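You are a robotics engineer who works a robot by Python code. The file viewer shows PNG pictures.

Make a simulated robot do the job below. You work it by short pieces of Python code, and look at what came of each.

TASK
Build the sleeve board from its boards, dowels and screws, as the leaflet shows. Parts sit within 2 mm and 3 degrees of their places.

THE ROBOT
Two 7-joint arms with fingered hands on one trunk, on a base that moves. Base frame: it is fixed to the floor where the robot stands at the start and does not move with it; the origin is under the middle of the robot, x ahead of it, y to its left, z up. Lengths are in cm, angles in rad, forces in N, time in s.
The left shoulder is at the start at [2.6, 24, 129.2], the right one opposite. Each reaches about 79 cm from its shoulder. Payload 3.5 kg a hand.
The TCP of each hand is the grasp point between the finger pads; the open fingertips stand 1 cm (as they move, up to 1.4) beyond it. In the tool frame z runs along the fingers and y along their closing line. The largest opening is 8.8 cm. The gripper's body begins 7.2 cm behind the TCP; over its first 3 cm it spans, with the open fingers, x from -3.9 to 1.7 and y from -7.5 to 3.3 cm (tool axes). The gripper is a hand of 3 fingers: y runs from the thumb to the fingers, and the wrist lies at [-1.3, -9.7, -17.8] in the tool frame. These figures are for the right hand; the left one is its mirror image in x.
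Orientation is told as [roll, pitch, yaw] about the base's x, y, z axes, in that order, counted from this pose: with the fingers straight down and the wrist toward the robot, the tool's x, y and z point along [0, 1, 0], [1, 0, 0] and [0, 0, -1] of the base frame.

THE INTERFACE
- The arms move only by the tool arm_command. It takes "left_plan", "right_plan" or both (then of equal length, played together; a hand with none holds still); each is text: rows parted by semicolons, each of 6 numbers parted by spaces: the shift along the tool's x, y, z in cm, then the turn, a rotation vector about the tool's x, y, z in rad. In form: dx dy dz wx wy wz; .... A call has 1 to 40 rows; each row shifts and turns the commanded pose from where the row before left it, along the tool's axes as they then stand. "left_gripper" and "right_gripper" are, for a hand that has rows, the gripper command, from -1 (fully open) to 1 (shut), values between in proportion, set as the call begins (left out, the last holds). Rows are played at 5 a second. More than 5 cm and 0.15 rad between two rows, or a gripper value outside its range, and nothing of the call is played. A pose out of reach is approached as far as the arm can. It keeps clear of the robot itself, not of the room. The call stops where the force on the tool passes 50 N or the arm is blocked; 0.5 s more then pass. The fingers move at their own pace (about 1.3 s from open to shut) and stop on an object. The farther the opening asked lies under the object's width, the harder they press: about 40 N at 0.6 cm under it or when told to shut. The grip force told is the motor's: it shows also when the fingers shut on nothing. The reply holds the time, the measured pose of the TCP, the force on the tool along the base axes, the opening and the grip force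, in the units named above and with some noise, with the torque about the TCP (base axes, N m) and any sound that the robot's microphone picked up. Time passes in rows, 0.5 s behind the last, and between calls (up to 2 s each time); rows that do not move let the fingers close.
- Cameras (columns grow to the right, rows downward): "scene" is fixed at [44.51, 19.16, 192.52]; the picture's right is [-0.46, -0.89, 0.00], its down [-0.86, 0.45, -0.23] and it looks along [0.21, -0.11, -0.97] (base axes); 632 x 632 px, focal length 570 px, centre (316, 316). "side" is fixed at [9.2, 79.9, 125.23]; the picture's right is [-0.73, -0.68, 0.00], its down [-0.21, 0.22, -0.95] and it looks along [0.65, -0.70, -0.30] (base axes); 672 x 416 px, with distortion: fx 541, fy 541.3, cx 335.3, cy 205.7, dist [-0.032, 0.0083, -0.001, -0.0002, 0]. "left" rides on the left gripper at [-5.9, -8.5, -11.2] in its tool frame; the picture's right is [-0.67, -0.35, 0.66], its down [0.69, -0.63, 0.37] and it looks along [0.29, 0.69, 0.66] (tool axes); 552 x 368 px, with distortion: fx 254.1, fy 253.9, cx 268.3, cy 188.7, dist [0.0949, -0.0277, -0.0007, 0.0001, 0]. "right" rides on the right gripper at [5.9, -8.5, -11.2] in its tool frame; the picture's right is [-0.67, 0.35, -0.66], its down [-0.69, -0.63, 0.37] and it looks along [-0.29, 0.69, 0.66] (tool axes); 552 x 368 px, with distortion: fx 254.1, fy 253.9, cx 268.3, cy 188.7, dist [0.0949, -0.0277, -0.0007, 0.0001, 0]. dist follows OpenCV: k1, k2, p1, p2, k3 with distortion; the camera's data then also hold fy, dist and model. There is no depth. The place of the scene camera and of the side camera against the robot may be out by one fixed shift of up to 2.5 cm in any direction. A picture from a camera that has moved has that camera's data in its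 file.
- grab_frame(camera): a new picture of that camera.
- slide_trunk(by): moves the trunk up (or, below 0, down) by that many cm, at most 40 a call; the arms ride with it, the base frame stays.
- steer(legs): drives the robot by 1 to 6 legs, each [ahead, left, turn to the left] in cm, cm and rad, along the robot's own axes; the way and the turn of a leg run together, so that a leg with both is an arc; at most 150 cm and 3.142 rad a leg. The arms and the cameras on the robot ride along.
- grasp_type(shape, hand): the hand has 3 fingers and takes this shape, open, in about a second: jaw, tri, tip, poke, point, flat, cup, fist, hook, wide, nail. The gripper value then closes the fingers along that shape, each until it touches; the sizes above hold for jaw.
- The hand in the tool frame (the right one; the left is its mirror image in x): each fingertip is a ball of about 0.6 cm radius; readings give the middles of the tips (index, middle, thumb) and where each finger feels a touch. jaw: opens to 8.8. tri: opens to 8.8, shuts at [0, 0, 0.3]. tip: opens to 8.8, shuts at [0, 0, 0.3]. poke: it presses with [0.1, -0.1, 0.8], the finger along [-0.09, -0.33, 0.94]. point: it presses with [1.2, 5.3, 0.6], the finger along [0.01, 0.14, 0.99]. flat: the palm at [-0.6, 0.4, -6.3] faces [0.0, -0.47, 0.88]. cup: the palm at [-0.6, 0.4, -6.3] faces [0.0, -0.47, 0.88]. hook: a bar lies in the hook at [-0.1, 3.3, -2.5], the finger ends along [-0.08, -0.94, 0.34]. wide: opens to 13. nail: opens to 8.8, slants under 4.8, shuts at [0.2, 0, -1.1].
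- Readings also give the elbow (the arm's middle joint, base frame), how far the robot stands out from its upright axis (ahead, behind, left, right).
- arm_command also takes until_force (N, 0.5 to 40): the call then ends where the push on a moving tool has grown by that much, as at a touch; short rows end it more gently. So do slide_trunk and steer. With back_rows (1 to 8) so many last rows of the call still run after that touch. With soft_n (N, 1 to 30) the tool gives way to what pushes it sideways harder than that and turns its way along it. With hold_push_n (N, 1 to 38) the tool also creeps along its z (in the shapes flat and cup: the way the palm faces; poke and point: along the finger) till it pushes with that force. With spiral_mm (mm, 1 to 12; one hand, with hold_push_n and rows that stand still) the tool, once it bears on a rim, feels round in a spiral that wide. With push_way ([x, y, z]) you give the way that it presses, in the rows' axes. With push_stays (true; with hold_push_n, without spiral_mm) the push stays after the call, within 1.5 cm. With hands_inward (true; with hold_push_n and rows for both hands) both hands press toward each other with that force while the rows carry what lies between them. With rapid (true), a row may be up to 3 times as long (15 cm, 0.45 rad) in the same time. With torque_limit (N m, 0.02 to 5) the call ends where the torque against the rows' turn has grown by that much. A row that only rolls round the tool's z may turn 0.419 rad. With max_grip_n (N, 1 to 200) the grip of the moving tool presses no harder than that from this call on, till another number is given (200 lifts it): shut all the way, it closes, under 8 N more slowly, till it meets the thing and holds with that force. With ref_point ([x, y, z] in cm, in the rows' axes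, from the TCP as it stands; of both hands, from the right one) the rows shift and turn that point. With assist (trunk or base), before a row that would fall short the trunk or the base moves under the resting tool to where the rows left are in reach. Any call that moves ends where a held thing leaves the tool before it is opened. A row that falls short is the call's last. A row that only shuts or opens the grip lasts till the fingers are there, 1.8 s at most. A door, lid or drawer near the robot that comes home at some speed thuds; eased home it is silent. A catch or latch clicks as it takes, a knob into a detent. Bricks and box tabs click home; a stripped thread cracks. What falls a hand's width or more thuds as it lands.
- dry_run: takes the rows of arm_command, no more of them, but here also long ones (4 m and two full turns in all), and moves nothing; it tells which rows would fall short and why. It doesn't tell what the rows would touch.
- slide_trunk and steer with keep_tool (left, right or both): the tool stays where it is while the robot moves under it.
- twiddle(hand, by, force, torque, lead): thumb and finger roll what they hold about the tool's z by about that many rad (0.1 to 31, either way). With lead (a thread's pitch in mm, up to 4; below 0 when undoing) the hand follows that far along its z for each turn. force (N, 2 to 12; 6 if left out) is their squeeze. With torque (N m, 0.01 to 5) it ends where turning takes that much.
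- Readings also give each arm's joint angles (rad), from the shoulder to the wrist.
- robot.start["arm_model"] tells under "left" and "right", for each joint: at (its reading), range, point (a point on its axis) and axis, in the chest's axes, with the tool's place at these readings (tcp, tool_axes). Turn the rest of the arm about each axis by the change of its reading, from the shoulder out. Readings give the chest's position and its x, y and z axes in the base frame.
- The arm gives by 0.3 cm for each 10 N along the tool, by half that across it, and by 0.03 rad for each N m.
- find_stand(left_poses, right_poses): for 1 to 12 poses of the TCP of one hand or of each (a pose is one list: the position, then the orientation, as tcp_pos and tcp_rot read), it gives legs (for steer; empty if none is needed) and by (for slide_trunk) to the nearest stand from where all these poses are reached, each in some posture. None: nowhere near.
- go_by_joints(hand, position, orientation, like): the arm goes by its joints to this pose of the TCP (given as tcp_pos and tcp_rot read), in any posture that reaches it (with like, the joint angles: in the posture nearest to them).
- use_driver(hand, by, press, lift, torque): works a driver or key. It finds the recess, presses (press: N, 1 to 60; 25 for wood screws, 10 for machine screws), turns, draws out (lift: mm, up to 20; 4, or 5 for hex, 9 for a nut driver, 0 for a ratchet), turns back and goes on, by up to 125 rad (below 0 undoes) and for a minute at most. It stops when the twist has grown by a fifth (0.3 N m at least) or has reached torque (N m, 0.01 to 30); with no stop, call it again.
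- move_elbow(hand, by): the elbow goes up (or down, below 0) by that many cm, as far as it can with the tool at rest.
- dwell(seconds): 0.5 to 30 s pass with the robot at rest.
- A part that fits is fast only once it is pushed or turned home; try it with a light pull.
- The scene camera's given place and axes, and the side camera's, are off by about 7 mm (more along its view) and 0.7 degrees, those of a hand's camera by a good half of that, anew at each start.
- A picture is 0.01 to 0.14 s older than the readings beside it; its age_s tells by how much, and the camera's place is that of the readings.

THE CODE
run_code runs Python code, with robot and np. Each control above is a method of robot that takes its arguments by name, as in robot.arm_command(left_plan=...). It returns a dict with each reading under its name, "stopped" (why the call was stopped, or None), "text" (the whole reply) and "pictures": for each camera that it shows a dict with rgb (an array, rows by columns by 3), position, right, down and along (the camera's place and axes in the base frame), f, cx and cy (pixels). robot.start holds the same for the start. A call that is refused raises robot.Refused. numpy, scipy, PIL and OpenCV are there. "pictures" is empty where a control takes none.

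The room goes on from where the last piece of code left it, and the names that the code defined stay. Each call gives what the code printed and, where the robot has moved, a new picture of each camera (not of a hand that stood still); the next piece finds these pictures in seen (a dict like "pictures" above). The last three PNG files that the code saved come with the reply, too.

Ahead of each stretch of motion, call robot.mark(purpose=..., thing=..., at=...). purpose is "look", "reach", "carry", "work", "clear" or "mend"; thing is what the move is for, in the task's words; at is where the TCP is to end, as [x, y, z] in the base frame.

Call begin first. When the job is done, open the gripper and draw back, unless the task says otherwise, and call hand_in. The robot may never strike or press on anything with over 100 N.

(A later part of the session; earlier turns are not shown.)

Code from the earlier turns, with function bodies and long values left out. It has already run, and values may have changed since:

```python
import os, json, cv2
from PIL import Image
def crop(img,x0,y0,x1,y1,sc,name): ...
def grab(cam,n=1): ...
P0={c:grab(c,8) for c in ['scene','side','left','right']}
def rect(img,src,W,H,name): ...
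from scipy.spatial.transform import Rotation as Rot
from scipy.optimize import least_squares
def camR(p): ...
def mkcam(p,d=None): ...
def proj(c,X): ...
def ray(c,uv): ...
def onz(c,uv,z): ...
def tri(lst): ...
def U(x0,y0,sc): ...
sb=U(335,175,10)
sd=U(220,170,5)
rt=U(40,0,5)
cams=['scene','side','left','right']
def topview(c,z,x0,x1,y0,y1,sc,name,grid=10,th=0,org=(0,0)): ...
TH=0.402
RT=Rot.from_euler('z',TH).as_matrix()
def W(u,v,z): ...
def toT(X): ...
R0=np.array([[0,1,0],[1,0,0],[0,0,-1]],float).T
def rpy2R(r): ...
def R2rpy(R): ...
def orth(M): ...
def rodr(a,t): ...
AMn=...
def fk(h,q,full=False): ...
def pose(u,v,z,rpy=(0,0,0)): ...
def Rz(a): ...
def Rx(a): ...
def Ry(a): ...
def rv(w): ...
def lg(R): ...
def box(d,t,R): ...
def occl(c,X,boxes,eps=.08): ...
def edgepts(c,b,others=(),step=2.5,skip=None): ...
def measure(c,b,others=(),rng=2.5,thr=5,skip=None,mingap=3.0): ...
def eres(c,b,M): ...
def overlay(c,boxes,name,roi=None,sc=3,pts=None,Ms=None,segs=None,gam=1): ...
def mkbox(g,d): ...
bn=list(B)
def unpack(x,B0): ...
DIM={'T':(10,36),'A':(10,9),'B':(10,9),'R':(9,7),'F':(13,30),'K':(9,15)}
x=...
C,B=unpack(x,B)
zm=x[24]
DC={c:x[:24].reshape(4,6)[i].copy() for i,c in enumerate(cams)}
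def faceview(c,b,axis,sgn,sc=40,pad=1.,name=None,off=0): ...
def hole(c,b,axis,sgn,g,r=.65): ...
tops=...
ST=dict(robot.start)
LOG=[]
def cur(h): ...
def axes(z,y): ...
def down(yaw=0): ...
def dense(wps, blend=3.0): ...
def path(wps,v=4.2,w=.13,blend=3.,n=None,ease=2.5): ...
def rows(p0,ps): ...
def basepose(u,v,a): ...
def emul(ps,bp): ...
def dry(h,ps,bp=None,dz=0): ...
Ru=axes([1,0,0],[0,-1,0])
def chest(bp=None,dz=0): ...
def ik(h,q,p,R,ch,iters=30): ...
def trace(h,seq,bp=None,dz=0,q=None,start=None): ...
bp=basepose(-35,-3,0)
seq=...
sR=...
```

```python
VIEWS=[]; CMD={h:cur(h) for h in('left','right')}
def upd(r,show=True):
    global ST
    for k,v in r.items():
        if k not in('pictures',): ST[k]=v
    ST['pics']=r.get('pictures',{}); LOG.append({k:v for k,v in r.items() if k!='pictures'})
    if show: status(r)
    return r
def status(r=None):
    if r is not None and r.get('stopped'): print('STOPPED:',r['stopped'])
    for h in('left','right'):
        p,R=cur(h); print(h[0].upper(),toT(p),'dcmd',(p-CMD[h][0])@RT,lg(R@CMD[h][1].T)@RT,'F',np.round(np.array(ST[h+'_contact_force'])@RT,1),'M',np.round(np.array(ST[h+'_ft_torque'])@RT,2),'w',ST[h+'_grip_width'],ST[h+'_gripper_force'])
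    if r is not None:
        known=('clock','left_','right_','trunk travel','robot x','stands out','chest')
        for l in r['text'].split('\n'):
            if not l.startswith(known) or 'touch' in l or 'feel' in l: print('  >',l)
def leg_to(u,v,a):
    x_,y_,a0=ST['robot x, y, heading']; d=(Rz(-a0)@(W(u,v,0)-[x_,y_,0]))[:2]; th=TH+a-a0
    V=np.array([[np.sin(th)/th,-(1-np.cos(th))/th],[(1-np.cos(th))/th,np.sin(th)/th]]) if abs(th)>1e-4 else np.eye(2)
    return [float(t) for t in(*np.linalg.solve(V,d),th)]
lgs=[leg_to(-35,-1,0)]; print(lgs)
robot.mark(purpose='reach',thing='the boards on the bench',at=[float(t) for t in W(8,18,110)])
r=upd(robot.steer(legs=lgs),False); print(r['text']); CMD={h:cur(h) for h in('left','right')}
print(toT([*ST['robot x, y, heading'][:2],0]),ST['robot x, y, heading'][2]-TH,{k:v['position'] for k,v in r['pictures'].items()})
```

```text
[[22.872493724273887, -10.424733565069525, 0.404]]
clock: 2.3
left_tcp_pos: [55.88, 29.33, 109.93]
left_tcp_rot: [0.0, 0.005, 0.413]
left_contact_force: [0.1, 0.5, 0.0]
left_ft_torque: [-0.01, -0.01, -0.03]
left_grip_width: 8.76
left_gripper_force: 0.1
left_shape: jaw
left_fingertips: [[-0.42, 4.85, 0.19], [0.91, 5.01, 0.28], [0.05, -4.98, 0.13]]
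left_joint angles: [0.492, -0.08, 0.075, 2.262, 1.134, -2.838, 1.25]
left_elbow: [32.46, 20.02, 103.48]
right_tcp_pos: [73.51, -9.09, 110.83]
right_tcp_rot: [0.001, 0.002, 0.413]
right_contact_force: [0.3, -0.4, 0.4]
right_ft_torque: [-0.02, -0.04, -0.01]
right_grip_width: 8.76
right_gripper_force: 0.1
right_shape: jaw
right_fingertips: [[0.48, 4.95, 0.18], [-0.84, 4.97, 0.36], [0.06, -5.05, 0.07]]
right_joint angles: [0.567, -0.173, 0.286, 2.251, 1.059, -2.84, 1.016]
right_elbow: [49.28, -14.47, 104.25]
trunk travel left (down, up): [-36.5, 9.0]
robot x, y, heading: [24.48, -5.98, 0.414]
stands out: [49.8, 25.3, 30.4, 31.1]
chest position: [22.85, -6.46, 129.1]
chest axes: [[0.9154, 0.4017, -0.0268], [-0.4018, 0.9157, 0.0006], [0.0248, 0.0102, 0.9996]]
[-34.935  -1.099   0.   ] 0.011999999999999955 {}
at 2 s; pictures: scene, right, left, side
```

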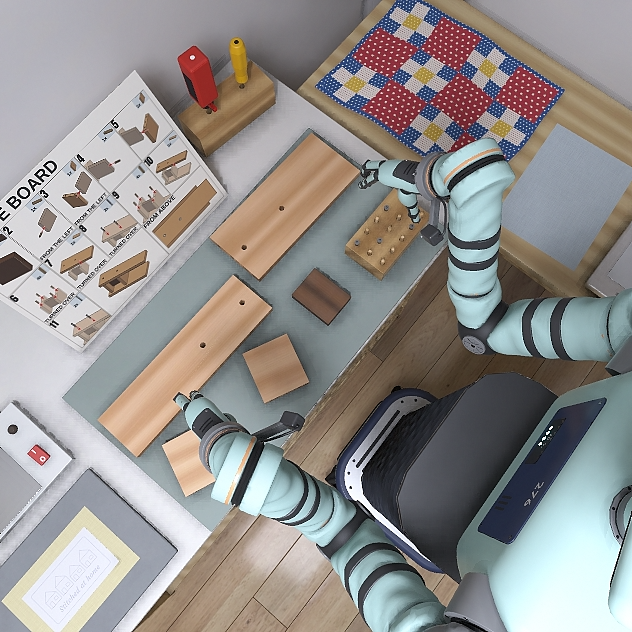

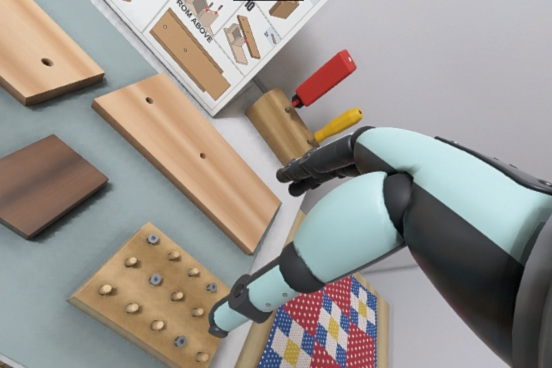

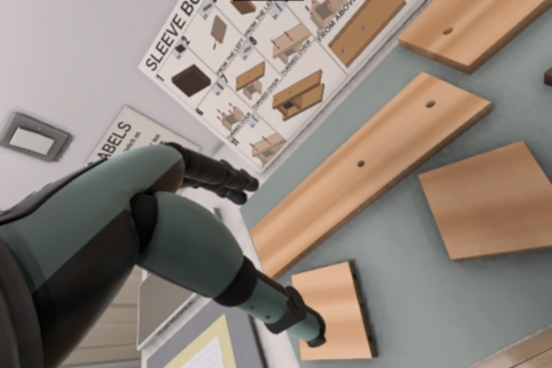

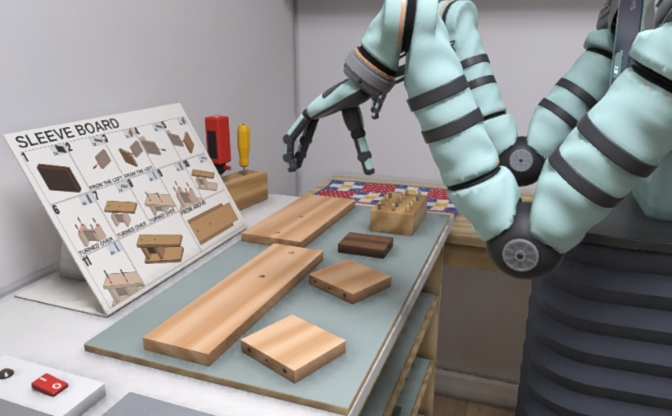

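```python
def grab(cam,n=3):
    ims=[];ps=[]
    for i in range(n):
        p=robot.grab_frame(camera=cam)['pictures'][cam]; ims.append(p['rgb'].astype(np.float32)); ps.append(p)
    p=dict(p); p['rgb']=np.clip(np.mean(ims,0)+.5,0,255).astype(np.uint8); p['cam']=cam
    for k in('position','right','down','along'): p[k]=np.mean([q[k] for q in ps],0)
    p['sd']=np.std([q['position'] for q in ps],0)
    if cam in('left','right'): p['tcp']=cur(cam)
    return p
for c in cams: P0[c]['cam']=c
VIEWS=[dict(p=P0[c],objs=list('TABRFKM')) for c in cams]
for c in('left','right'):
    p=grab(c,5); print(p['sd'],(p['position']-p['tcp'][0])@p['tcp'][1], p['tcp'][1].T@camR(p)); VIEWS.append(dict(p=p,objs=list('TABRFKM')))
def handmask(p):
    m=np.zeros(p['rgb'].shape[:2],np.uint8)
    if p['cam'] in('left','right'):
        pl=np.array([[552,160],[470,140],[372,115],[330,132],[268,165],[285,205],[305,205],[280,245],[235,270],[200,325],[215,345],[275,325],[330,292],[400,255],[470,368],[552,368]])
        if p['cam']=='left': pl=np.c_[536-pl[:,0],pl[:,1]+15]
        cv2.fillPoly(m,[pl.astype(np.int32)],1)
    return m>0
def cam(p,mask=False):
    c=mkcam(p,DC[p['cam']])
    if mask: c['mask']=handmask(p)
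    return c
Bst={n:dict(b) for n,b in B.items()}
Bst['M']['d']=np.array([36.93,71.93,.6])
def calib(its=(3,1.5,1.5)):
    global zm
    nv=len(VIEWS)
    def unp(x):
        D={c:x[6*i:6*i+6] for i,c in enumerate(cams)}; out={}
        for i,n in enumerate(bn):
            y=x[25+6*i:31+6*i]; d=y[3:6]; out[n]=box(d,[y[0],y[1],x[24]+d[2]/2*(-1 if n=='M' else 1)],Rz(y[2]))
        e=x[25+6*len(bn):].reshape(nv,6)
        return D,out,[mkcam(V['p'],D[V['p']['cam']]+e[i]) for i,V in enumerate(VIEWS)],e
    x=np.r_[np.concatenate([DC[c] for c in cams]),zm,np.concatenate([[*Bst[n]['t'][:2],lg(Bst[n]['R'])[2],*Bst[n]['d']] for n in bn]),np.zeros(6*nv)]
    for rg in its:
        D,Bs,Cs,e=unp(x); MM={}
        for i,V in enumerate(VIEWS):
            Cs[i]['mask']=V.get('mask',handmask(V['p']))
            for n in V['objs']: MM[i,n]=measure(Cs[i],Bs[n],[Bs[k] for k in V['objs']],rng=rg*(1 if i<4 else 2),skip=lambda ei,l,X,uv:(l[:,2]<-.49)&((n=='M')|(V['p']['cam']=='scene')))
        def res(x):
            D,Bs,Cs,e=unp(x); r=[eres(Cs[i],Bs[n],M)/.3 for (i,n),M in MM.items()]
            for i,c in enumerate(cams): r+=[D[c][:3]/(1.3 if i<2 else .25)*2,D[c][3:]/(.008 if i<2 else .004)*2]
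            for n in DIM: r.append((Bs[n]['d'][:2]-DIM[n])/(.003 if n in 'TF' else .1))
            for n in 'TABRF': r.append([(Bs[n]['d'][2]-1.8)/.003])
            r.append([(Bs['M']['d'][2]-.6)/.01])
            for i,V in enumerate(VIEWS): r.append(e[i]/(np.r_[[.03]*3,[.001]*3]*(.01 if i<2 else 1))*2)
            return np.concatenate(r)
        so=least_squares(res,x,loss='soft_l1',max_nfev=20,x_scale='jac'); x=so.x
    D,Bs,Cs,e=unp(x); zm=x[24]
    for c in cams: DC[c]=D[c].copy(); print(c,D[c][:3],D[c][3:]*1000)
    for n in bn: Bst[n]=Bs[n]; print(n,Bs[n]['d'],toT(Bs[n]['t']),round(lg(Bs[n]['R'])[2]-TH,4))
    print('zm',zm)
    for i,V in enumerate(VIEWS):
        r=np.concatenate([eres(Cs[i],Bs[n],MM[i,n]) for n in V['objs']]); print(V['p']['cam'],len(r),round(np.median(np.abs(r)),3),e[i,:3],e[i,3:]*1000)
    return Cs
Cs=calib()
overlay(Cs[4],list(Bst.values()),'a.png',sc=2.5);overlay(Cs[5],list(Bst.values()),'b.png',sc=2.5);
```

```text
[0. 0. 0.] [ -5.852  -8.428 -11.058] [[-0.669  0.686  0.286]
 [-0.349 -0.63   0.694]
 [ 0.656  0.364  0.661]]
[0. 0. 0.] [  5.902  -8.533 -11.107] [[-0.667 -0.688 -0.287]
 [ 0.35  -0.629  0.694]
 [-0.658  0.363  0.66 ]]
scene [-0.013 -0.794 -0.59 ] [-2.59  -2.843  2.834]
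side [ 0.974 -1.015  0.338] [ 4.489 -1.894 -1.554]
left [ 0.011 -0.362 -0.374] [-0.467  1.621  5.819]
right [-0.253  0.087  0.088] [ 3.684 -1.161 -1.18 ]
T [10.006 35.999  1.824] [22.584 16.525 88.44 ] -0.0286
A [10.014  8.992  1.8  ] [ 9.288  6.934 88.428] -0.4465
B [9.988 9.016 1.801] [ 9.725 28.048 88.429] -0.3934
R [8.956 6.897 1.761] [11.415 -9.007 88.408] -0.0024
F [13.004 29.999  1.797] [ 28.627 -19.194  88.427] -0.0365
K [ 8.992 14.967  4.584] [  9.111 -26.392  89.82 ] 0.0002
M [36.936 71.938  0.6  ] [18.061  0.122 87.228] 0.0001
zm 87.52820913328559
scene 659 0.118 [-0. -0. -0.] [-0. -0.  0.]
side 1291 0.126 [ 0. -0.  0.] [ 0. -0. -0.]
left 624 0.109 [-0.009  0.003  0.008] [-0.824  0.086  0.34 ]
right 363 0.085 [ 0.004  0.016 -0.01 ] [-0.166  0.442 -3.747]
left 643 0.079 [ 0.009 -0.005 -0.01 ] [ 0.662 -0.007 -0.173]
right 603 0.079 [-0.006 -0.013  0.012] [ 0.316 -0.639  0.859]
at 2 s; pictures: a.png, b.png
```

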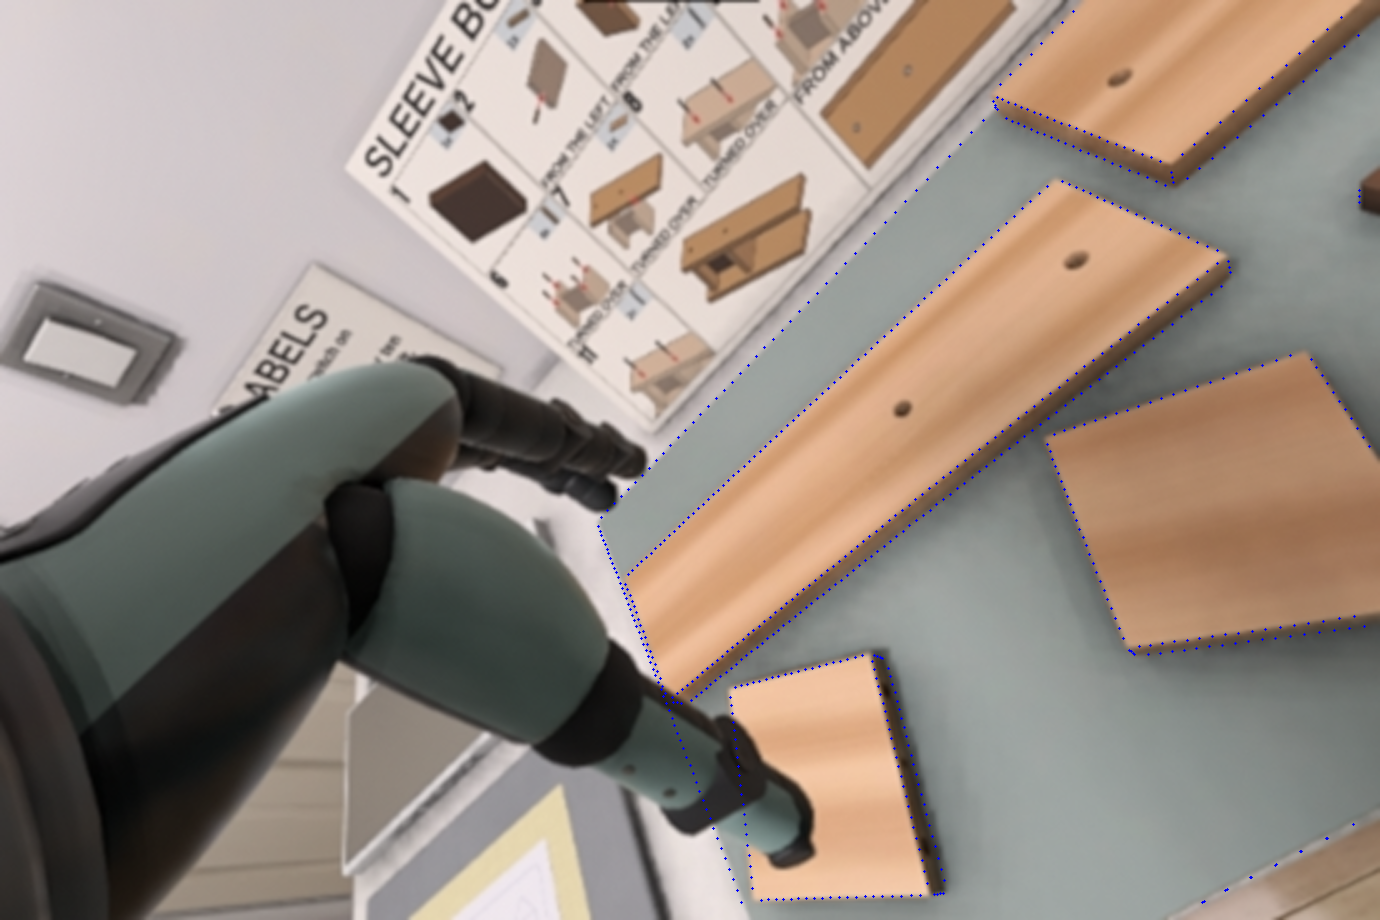

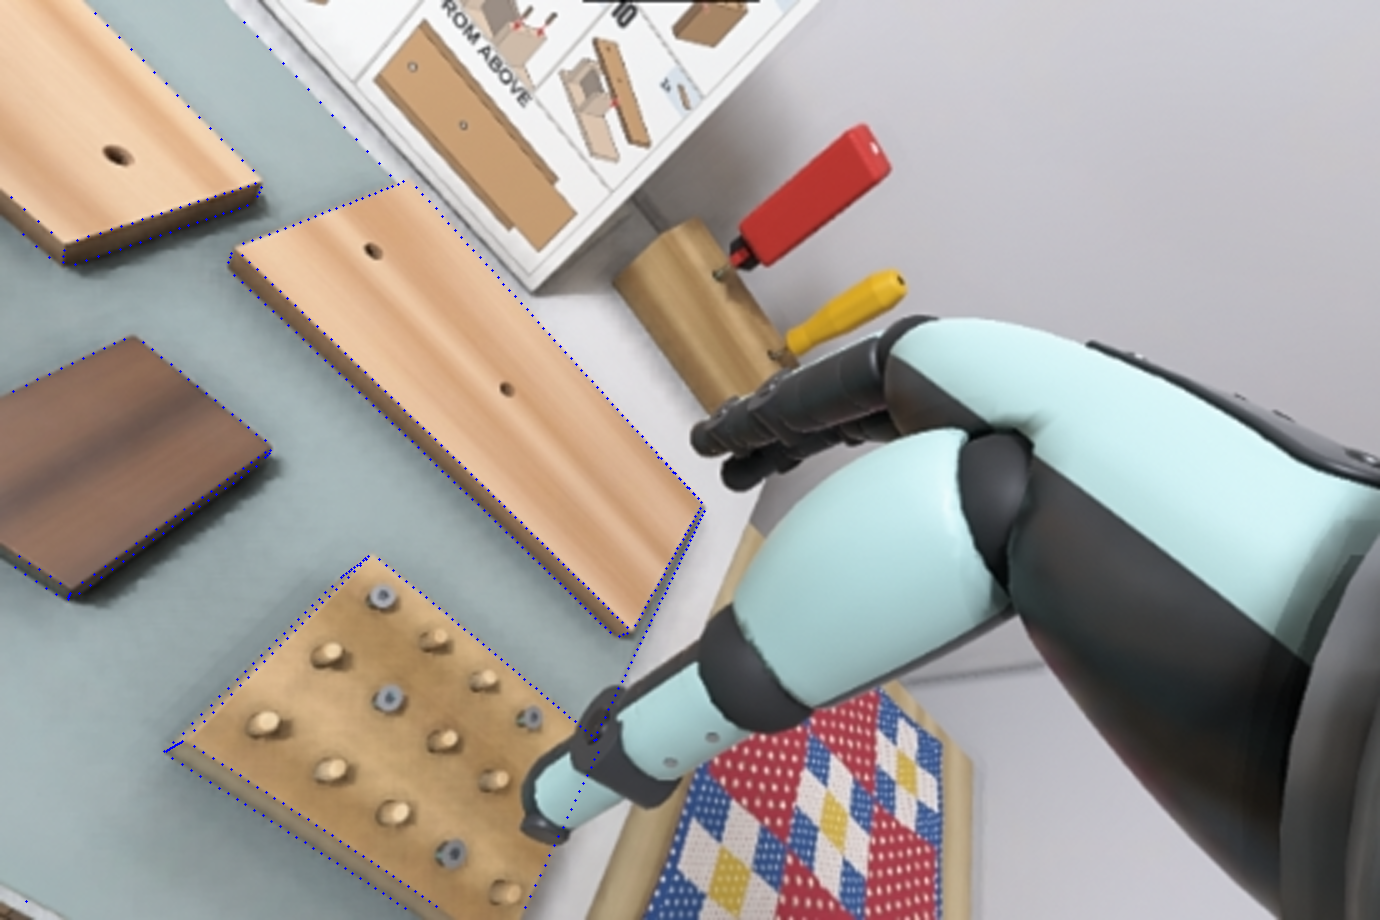

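```python
def mark(purpose,thing,p): robot.mark(purpose=purpose,thing=thing,at=[round(float(t),1) for t in p])
def plan(h,wps,hold=0,**k):
    ps=path([CMD[h]]+list(wps),**k); return ps+[ps[-1]]*hold
def play(left=None,right=None,show=True,check=True,**kw):
    pl={h:p for h,p in(('left',left),('right',right)) if p is not None}
    n=max(len(p) for p in pl.values()); pl={h:p+[p[-1]]*(n-len(p)) for h,p in pl.items()}
    for i0 in range(0,n,40):
        a={h+'_plan':rows(CMD[h],p[i0:i0+40]) for h,p in pl.items()}
        if check:
            t=robot.dry_run(**a)['text']
            if 'fall short' in t or 'every row is in reach' not in t: raise Exception(t)
        r=robot.arm_command(**a,**kw); upd(r,False)
        for h,p in pl.items(): CMD[h]=p[i0:i0+40][-1]
        if r.get('stopped'): break
    if show: status(r)
    return r
def sync(*hs):
    for h in hs or('left','right'): CMD[h]=cur(h)
Rg=down(-np.pi/2-.002); pg=Bst['R']['t']+[0,0,0]
mark('reach','dark rail',pg)
ps=plan('left',[(W(11.4,-6,100),down(-1.4)),(pg+[0,0,6.5],Rg)]); print(len(ps))
play(left=ps)
p=grab('left'); VIEWS.append(dict(p=p,objs=list('TABRFKM'))); Cs=calib(); overlay(Cs[-1],list(Bst.values()),'a.png',sc=2.5);
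```

```text
15
L [11.211 -8.928 94.96 ] dcmd [-0.204  0.079  0.052] [ 0.001 -0.     0.004] F [-0.3 -0.1  0. ] M [-0.04  0.03 -0.04] w 8.76 0.0
R [  8.762 -23.045 110.85 ] dcmd [-0.208  0.099  0.02 ] [ 0.    -0.002 -0.   ] F [0.5 0.6 0.5] M [ 0.02 -0.02 -0.01] w 8.76 0.1
  > left joints allow a turn about the tool's z of: [0.698, -1.571]
scene [-0.089 -0.894 -0.594] [-3.167 -2.448  2.298]
side [ 0.942 -0.984  0.389] [ 4.84  -2.09  -1.757]
left [ 0.005 -0.366 -0.341] [-1.081  2.32   5.563]
right [-0.123  0.082  0.179] [ 4.544 -2.856 -1.353]
T [10.007 36.     1.822] [22.626 16.521 88.436] -0.028
A [10.015  8.992  1.8  ] [ 9.334  6.93  88.425] -0.4461
B [9.985 9.016 1.801] [ 9.765 28.045 88.425] -0.3931
R [8.966 7.366 1.697] [11.498 -9.223 88.374] -0.0005
F [13.001 29.998  1.795] [ 28.686 -19.198  88.422] -0.0359
K [ 8.968 14.896  4.606] [  9.177 -26.447  89.828] -0.0003
M [36.774 71.93   0.6  ] [18.185  0.125 87.225] 0.0001
zm 87.52502580587564
scene 664 0.114 [-0. -0. -0.] [-0. -0.  0.]
side 1297 0.128 [ 0. -0.  0.] [ 0. -0. -0.]
left 603 0.113 [-0.101  0.002 -0.015] [-0.04   1.054 -0.071]
right 359 0.099 [ 0.007  0.005 -0.005] [-0.151  0.551 -4.693]
left 643 0.076 [ 0.    -0.016 -0.007] [ 1.409 -0.57  -0.382]
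right 598 0.078 [-0.009 -0.004  0.007] [ 0.303 -1.453  0.822]
left 400 0.229 [0.052 0.008 0.353] [-2.516  0.019  2.68 ]
at 6 s; pictures: scene, left, side, a.png
```

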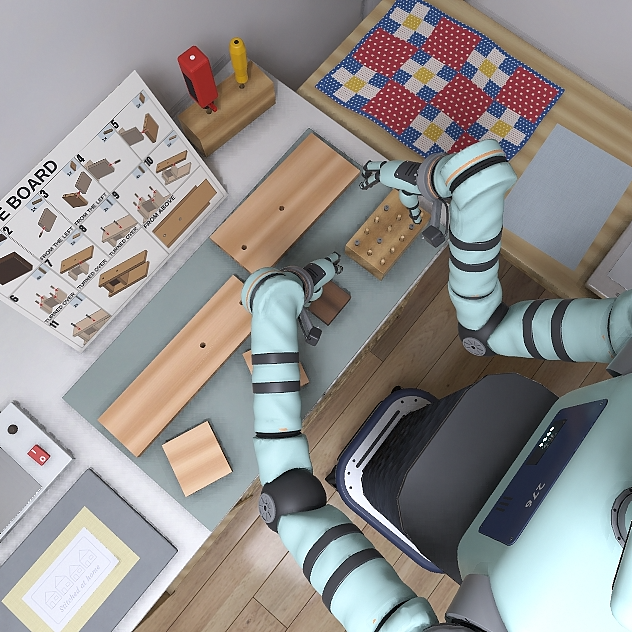

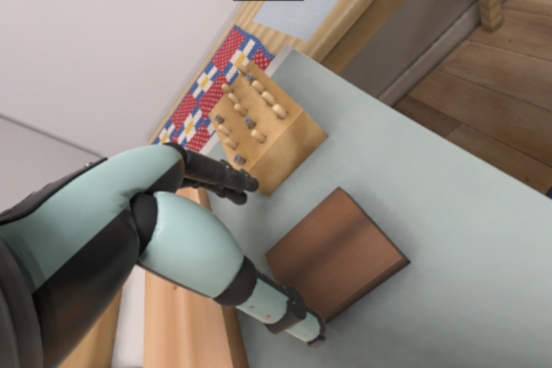

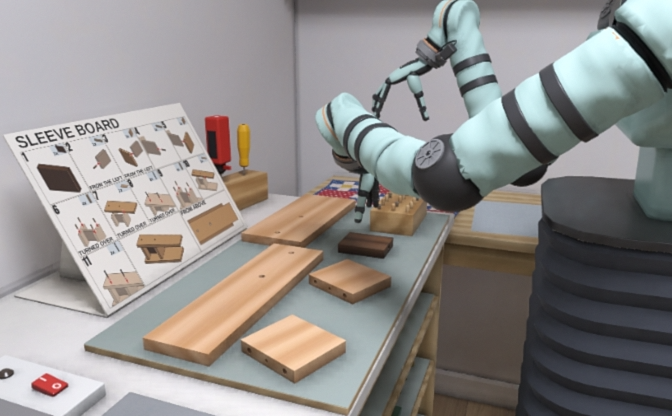

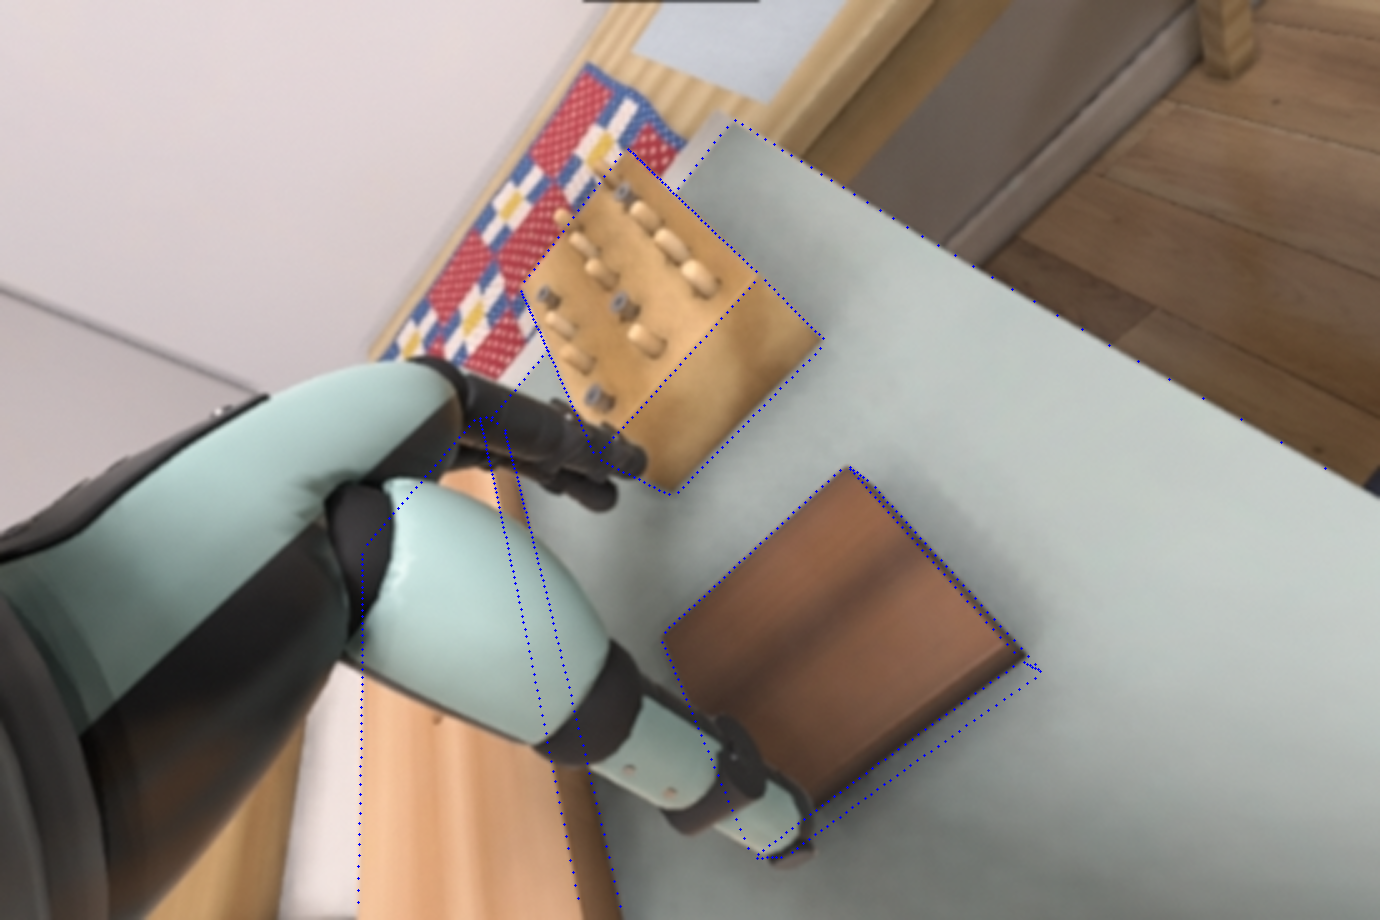

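```python
print(ST['robot x, y, heading'],ST['chest position'],ST['left_joint angles'])
Bst['R']=box([8.96,6.9,1.8],W(11.45,-9.007,zm+.9),Rz(TH-.002)); Bst['K']=box([9,14.97,4.6],W(9.15,-26.39,zm+2.3),RT); Bst['M']=box([36.93,71.93,.6],W(18.1,.12,zm-.3),RT)
def corner(b,s): return b['t']+b['R']@(np.array(s)*b['d']/2)
pv=VIEWS[-1]['p']
pts=[(corner(Bst['R'],(-1,-1,1)),(849,467)),(corner(Bst['R'],(1,-1,1)),(664,637)),(corner(Bst['R'],(-1,1,-1)),(1027,656)),(corner(Bst['K'],(-1,1,1)),(760,277)),(corner(Bst['K'],(-1,1,-1)),(823,338)),(corner(Bst['K'],(1,1,-1)),(670,494)),(corner(Bst['K'],(1,-1,1)),(521,291)),(corner(Bst['M'],(-1,-1,1)),(735,121))]
f=lambda e:np.concatenate([proj(mkcam(pv,DC['left']+e),X)[0]-np.array(uv)/2.5 for X,uv in pts]+[e/np.r_[[.5]*3,[.01]*3]])
so=least_squares(f,np.zeros(6)); print(so.x,so.fun, 'shift in T',(camR(pv)@so.x[:3])@RT)
VIEWS[-1]['e']=so.x
c=mkcam(pv,DC['left']+so.x); overlay(c,list(Bst.values()),'a.png',sc=2.5,pts=cur('left')[0]+np.array(ST['left_fingertips'])@cur('left')[1].T);
```

```text
[24.46, -5.98, 0.414] [22.6, -6.4, 129.02] [0.888, 0.103, -0.705, 1.176, 1.51, -1.473, -0.339]
[ 0.055  0.25  -0.261  0.     0.002  0.002] [-0.746 -0.446 -0.572 -0.345  0.551  0.187 -0.419 -0.089  0.311  1.446  1.305  0.079  0.274 -0.841 -0.678 -0.115  0.11   0.5   -0.521  0.041  0.188  0.206] shift in T [0.059 0.358 0.045]
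at 6 s; pictures: a.png
```

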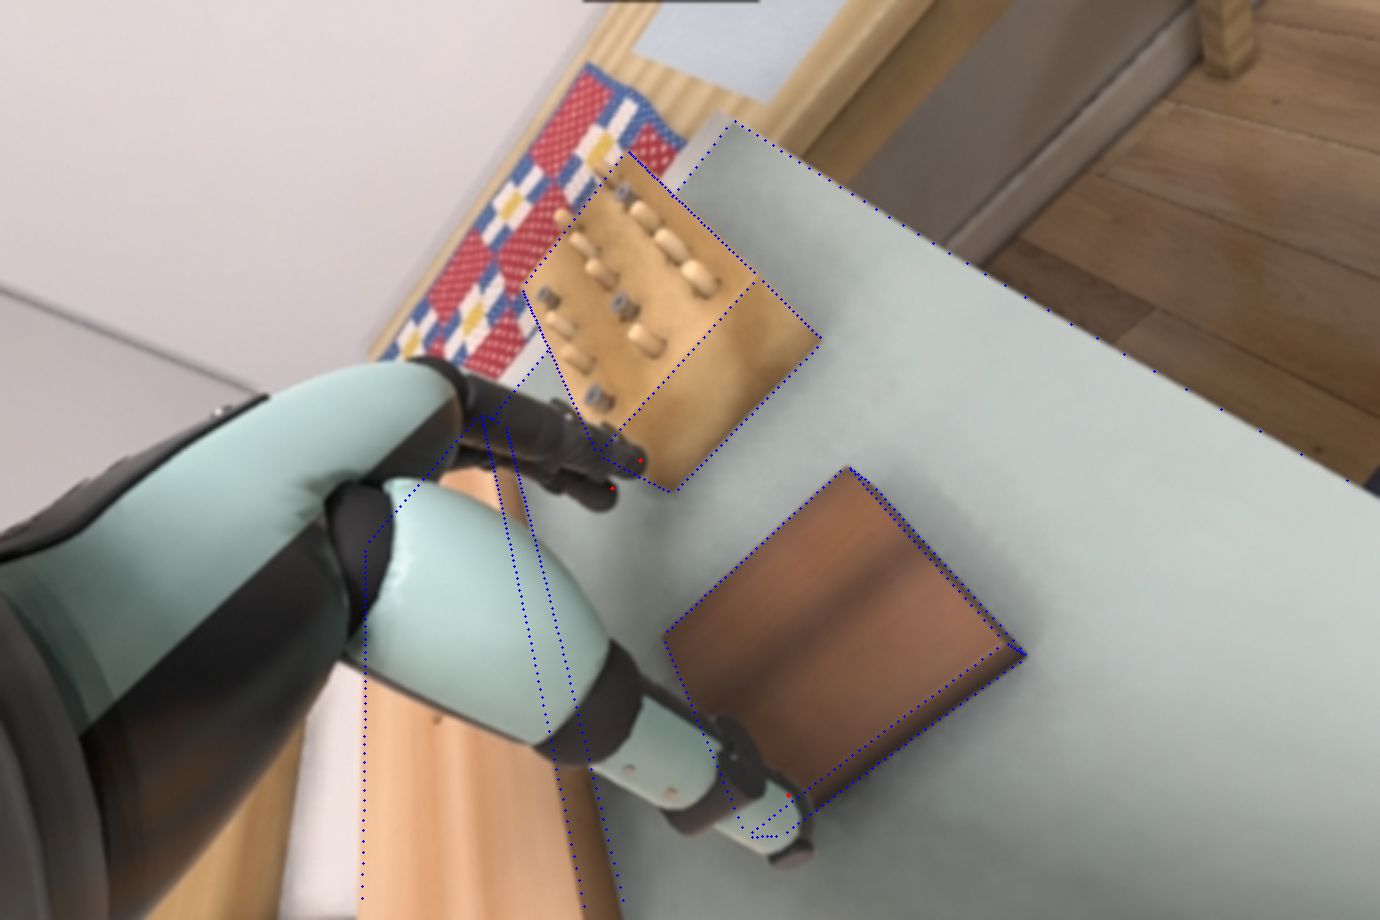

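```python
def calib(its=(2,1.5,1.5),show=True):
    global zm
    nv=len(VIEWS)
    def unp(x):
        D={c:x[6*i:6*i+6] for i,c in enumerate(cams)}; out={}
        for i,n in enumerate(bn):
            y=x[25+6*i:31+6*i]; d=y[3:6]; out[n]=box(d,[y[0],y[1],x[24]+d[2]/2*(-1 if n=='M' else 1)],Rz(y[2]))
        e=x[25+6*len(bn):].reshape(nv,6)
        return D,out,[mkcam(V['p'],D[V['p']['cam']]+e[i]) for i,V in enumerate(VIEWS)],e
    x=np.r_[np.concatenate([DC[c] for c in cams]),zm,np.concatenate([[*Bst[n]['t'][:2],lg(Bst[n]['R'])[2],*Bst[n]['d']] for n in bn]),np.concatenate([V.get('e',np.zeros(6)) for V in VIEWS])]
    for rg in its:
        D,Bs,Cs,e=unp(x); MM={}
        for i,V in enumerate(VIEWS):
            Cs[i]['mask']=V.get('mask',handmask(V['p']))
            for n in V['objs']: MM[i,n]=measure(Cs[i],Bs[n],[Bs[k] for k in V['objs']],rng=rg*(1 if i<4 else 1.5),skip=lambda ei,l,X,uv:(l[:,2]<-.49)&((n=='M')|(V['p']['cam']=='scene')))
        def res(x):
            D,Bs,Cs,e=unp(x); r=[eres(Cs[i],Bs[n],M)/.3 for (i,n),M in MM.items()]; r=np.concatenate(r); r=[np.sign(r)*np.sqrt(np.log1p(r*r))*.5]
            for i,c in enumerate(cams): r+=[D[c][:3]/(1.3 if i<2 else .25),D[c][3:]/(.008 if i<2 else .004)]
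            for n in DIM: r.append((Bs[n]['d'][:2]-DIM[n])/(.003 if n in 'TF' else .1))
            for n in 'TABRF': r.append([(Bs[n]['d'][2]-1.8)/.003])
            r.append([(Bs['M']['d'][2]-.6)/.01])
            for i,V in enumerate(VIEWS): r.append(e[i]/(np.r_[[.05]*3,[.0015]*3]*(.01 if i<2 else V.get('s',1))))
            r+=[f(D,Bs,x[24]) for f in EXTRA]
            return np.concatenate(r)
        so=least_squares(res,x,max_nfev=20,x_scale='jac'); x=so.x
    D,Bs,Cs,e=unp(x); zm=x[24]
    for c in cams: DC[c]=D[c].copy(); print(c,D[c][:3],D[c][3:]*1000)
    for n in bn: Bst[n]=Bs[n]; print(n,Bs[n]['d'],toT(Bs[n]['t']),round(lg(Bs[n]['R'])[2]-TH,4))
    print('zm',zm)
    for i,V in enumerate(VIEWS):
        V['e']=e[i].copy(); r=np.concatenate([eres(Cs[i],Bs[n],MM[i,n]) for n in V['objs']])
        if show: print(V['p']['cam'],len(r),round(np.median(np.abs(r)),3),e[i,:3],e[i,3:]*1000)
    return Cs
EXTRA=[]; VIEWS[4]['s']=VIEWS[5]['s']=2
Cs=calib()
tips=lambda h:cur(h)[0]+np.array(ST[h+'_fingertips'])@cur(h)[1].T
overlay(cam(pv),list(Bst.values()),'a.png',roi=(200,140,430,368),sc=5,pts=tips('left'));
pr=grab('right');overlay(cam(pr),list(Bst.values()),'b.png',roi=(100,140,330,368),sc=5,pts=tips('right'));
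psd=grab('side');overlay(cam(psd),list(Bst.values()),'c.png',roi=(320,60,460,270),sc=6,pts=np.r_[tips('right'),tips('left')]);
```

```text
scene [-0.088 -0.82  -0.504] [-2.874 -0.199  3.188]
side [ 1.057 -0.903  0.454] [ 4.912 -0.829 -2.001]
left [ 0.178 -0.283 -0.371] [0.325 4.036 4.807]
right [-0.218  0.263  0.066] [ 1.69  -0.753 -3.215]
T [10.001 36.     1.802] [22.447 16.373 88.327] -0.029
A [10.015  8.996  1.8  ] [ 9.142  6.798 88.326] -0.4474
B [9.988 9.011 1.8  ] [ 9.598 27.922 88.326] -0.3943
R [8.959 6.911 1.798] [11.245 -9.157 88.325] -0.0006
F [13.    30.     1.799] [ 28.466 -19.354  88.325] -0.037
K [ 9.001 14.982  4.588] [  8.951 -26.553  89.72 ] -0.0002
M [36.877 71.909  0.6  ] [17.917 -0.037 87.126] -0.0011
zm 87.42567778139815
scene 656 0.104 [-0. -0. -0.] [-0. -0.  0.]
side 1291 0.128 [ 0. -0.  0.] [ 0. -0. -0.]
left 623 0.12 [-0.039 -0.033 -0.01 ] [ 0.092 -0.524  1.269]
right 362 0.089 [ 0.004  0.015 -0.003] [ 0.121  0.184 -1.07 ]
left 637 0.072 [ 0.026 -0.026 -0.066] [ 0.622 -1.473  0.888]
right 606 0.072 [-0.053 -0.019  0.022] [ 0.465 -1.158  2.473]
left 423 0.132 [0.04  0.029 0.012] [-0.202  1.459 -0.815]
at 6 s; pictures: a.png, b.png, c.png
```

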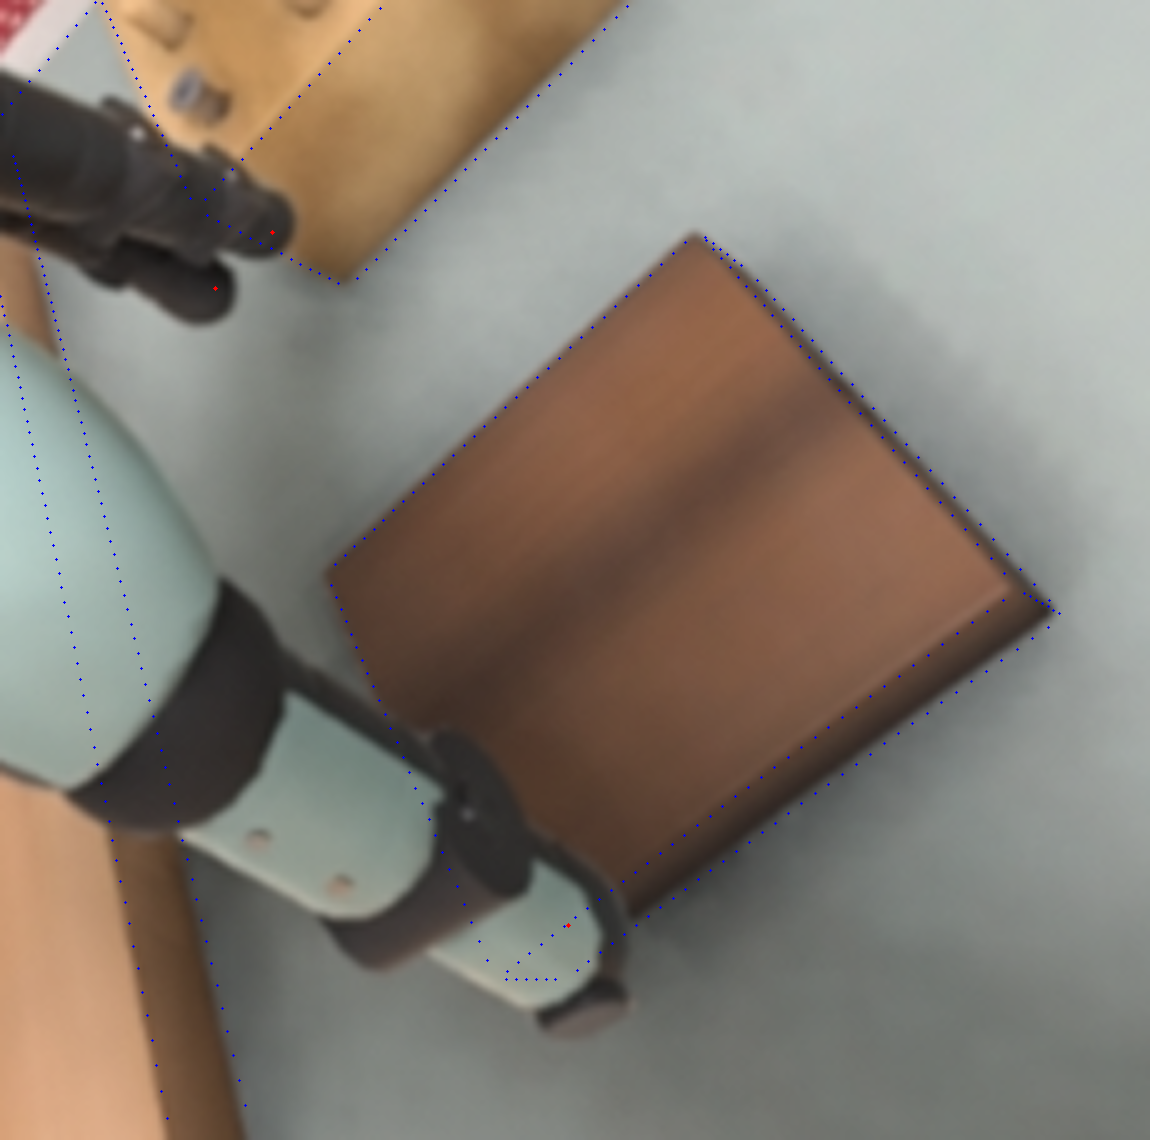

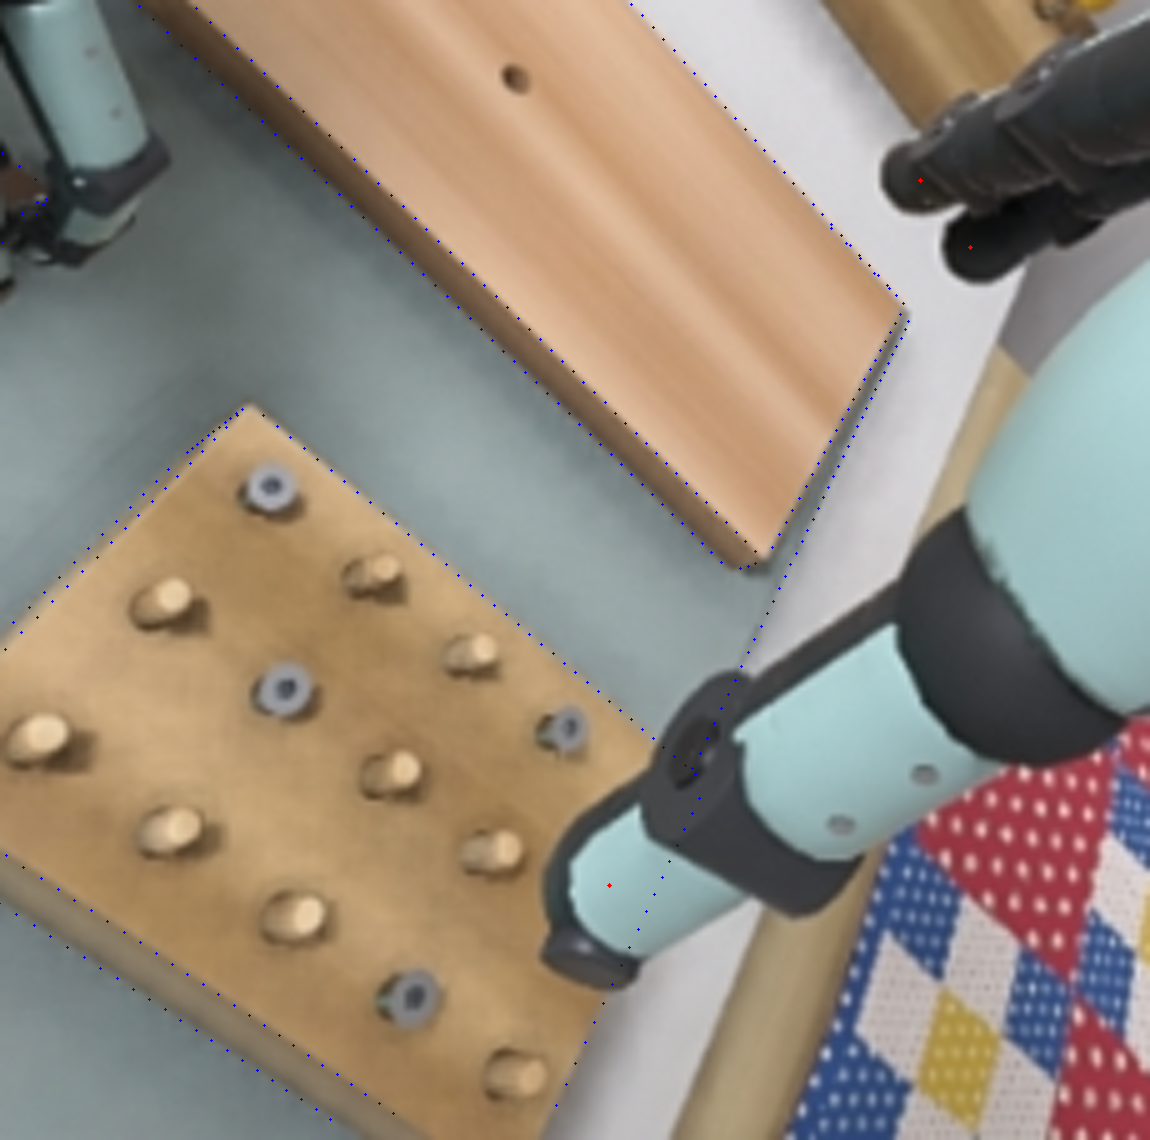

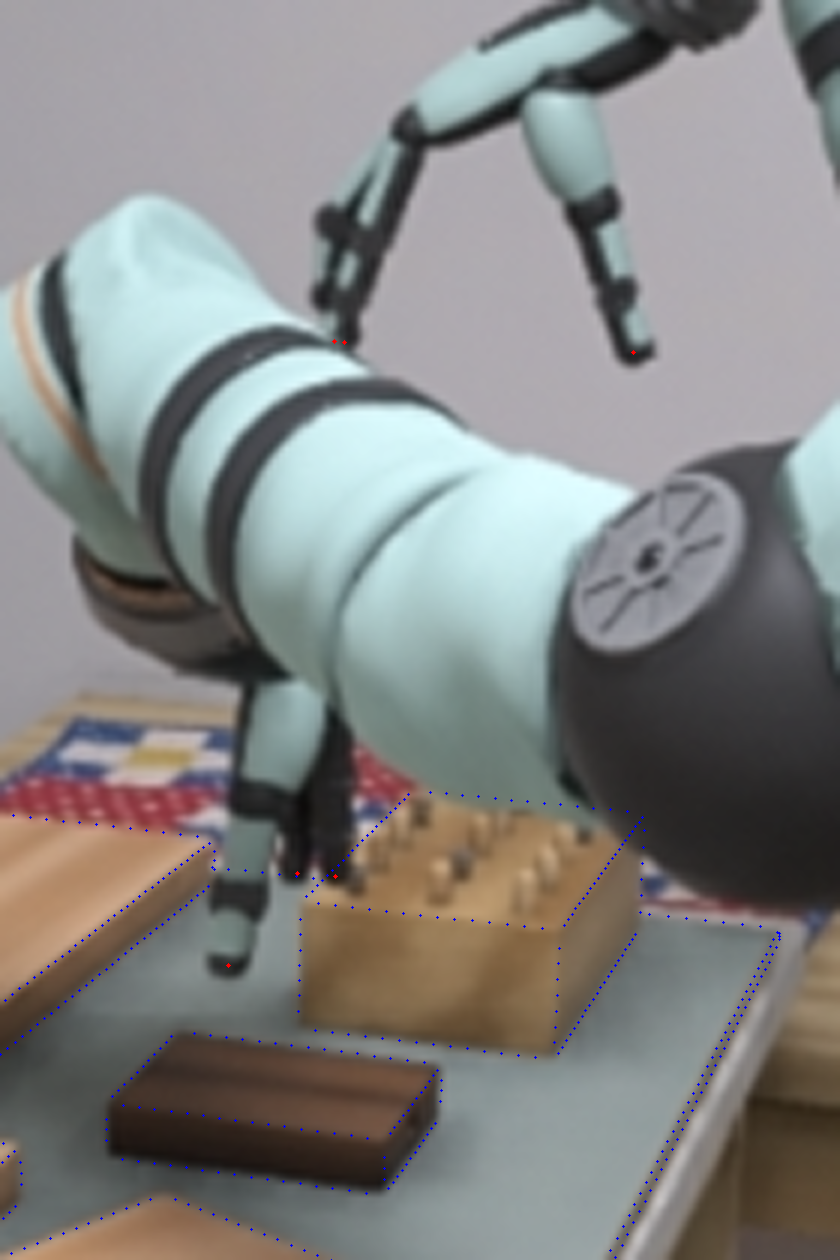

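```python
def tipcon(p,tl,uvs,sig=.7):
    X=p['tcp'][0]+np.array(tl)@p['tcp'][1].T
    return lambda D,Bs,z:((proj(mkcam(p,D[p['cam']]),X)-np.array(uvs))/sig).ravel()
EXTRA=[tipcon(pv,ST['left_fingertips'][:2],[(200+259/5,140+223/5),(200+200/5,140+288/5)]),tipcon(pr,ST['right_fingertips'][:2],[(100+916/5,140+178/5),(100+980/5,140+247/5)])]
Cs=calib(its=(1.5,),show=False)
sync()
pg=Bst['R']['t'].copy(); pg[2]=zm+1.62
Rg=down(-np.pi/2+lg(Bst['R']['R'])[2]-TH)
mark('reach','dark rail',pg)
play(left=plan('left',[(pg,Rg)],v=2.5))
play(left=[CMD['left']]*5,left_gripper=1)
print(ST['text'])
```

```text
scene [-0.084 -0.774 -0.31 ] [-2.863 -0.181  1.928]
side [ 1.174 -0.712  0.511] [ 4.909 -1.994 -2.436]
left [ 0.353 -0.215 -0.245] [-0.248  3.995  3.967]
right [-0.251  0.302  0.196] [ 2.249 -1.079 -4.249]
T [10.001 36.     1.802] [22.415 16.384 88.127] -0.0278
A [10.015  8.996  1.8  ] [ 9.122  6.793 88.126] -0.4462
B [9.988 9.012 1.8  ] [ 9.553 27.916 88.126] -0.3931
R [8.96  6.912 1.798] [11.246 -9.156 88.125] 0.0005
F [13.    30.     1.799] [ 28.478 -19.336  88.126] -0.0357
K [ 9.002 14.988  4.592] [  8.974 -26.561  89.522] 0.0011
M [36.876 71.91   0.6  ] [17.905 -0.036 86.926] 0.0002
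zm 87.2258933651443
L [11.228 -9.142 89.07 ] dcmd [-0.017  0.014  0.224] [0.001 0.    0.001] F [ 0.  -0.7  0.1] M [-0.01  0.05  0.02] w 8.76 0.1
R [  8.758 -23.055 110.85 ] dcmd [-0.004 -0.009  0.   ] [0. 0. 0.] F [-0.2 -0.2  1. ] M [-0.03 -0.01 -0.01] w 8.76 0.1
  > left joints allow a turn about the tool's z of: [0.349, -1.396]
L [11.232 -9.133 89.11 ] dcmd [-0.014  0.023  0.264] [0.001 0.    0.001] F [ 0.  -0.2  0.6] M [-0.   -0.01 -0.01] w 0.01 40.6
R [  8.758 -23.055 110.84 ] dcmd [-0.004 -0.009 -0.01 ] [0. 0. 0.] F [-0.4 -0.   1.1] M [ 0.01 -0.02 -0.02] w 8.76 0.0
  > left joints allow a turn about the tool's z of: [0.349, -1.396]
clock: 12.1
left_tcp_pos: [70.11, 4.69, 89.11]
left_tcp_rot: [0.0, 0.001, -1.167]
left_contact_force: [0.1, -0.2, 0.6]
left_mean force: [-0.14, -0.08, -0.06]
left_ft_torque: [0.0, -0.01, -0.01]
left_grip_width: 0.01
left_gripper_force: 40.6
left_shape: jaw
left_fingertips: [[-0.46, -0.34, 0.1], [0.93, 0.03, 0.02], [0.07, 0.2, -0.04]]
left_joint angles: [0.845, 0.038, -0.714, 0.995, 1.445, -1.333, -0.536]
left_elbow: [40.3, 22.75, 109.52]
right_tcp_pos: [73.28, -9.09, 110.84]
right_tcp_rot: [0.001, 0.0, 0.413]
right_contact_force: [-0.4, -0.2, 1.1]
right_mean force: [-0.01, 0.06, -0.07]
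right_ft_torque: [0.02, -0.01, -0.02]
right_grip_width: 8.76
right_gripper_force: 0.0
right_shape: jaw
right_fingertips: [[0.48, 4.95, 0.18], [-0.84, 4.97, 0.36], [0.06, -5.05, 0.07]]
right_joint angles: [0.567, -0.178, 0.288, 2.255, 1.059, -2.845, 1.016]
right_elbow: [49.09, -13.99, 104.69]
left joints allow a turn about the tool's z of: [0.349, -1.396]
trunk travel left (down, up): [-36.5, 9.0]
robot x, y, heading: [24.46, -5.98, 0.414]
stands out: [53.0, 25.3, 30.4, 31.1]
chest position: [22.6, -6.4, 129.02]
chest axes: [[0.9154, 0.4017, -0.0254], [-0.4018, 0.9157, 0.0004], [0.0234, 0.0098, 0.9997]]
at 12 s; pictures: scene, left, side
```

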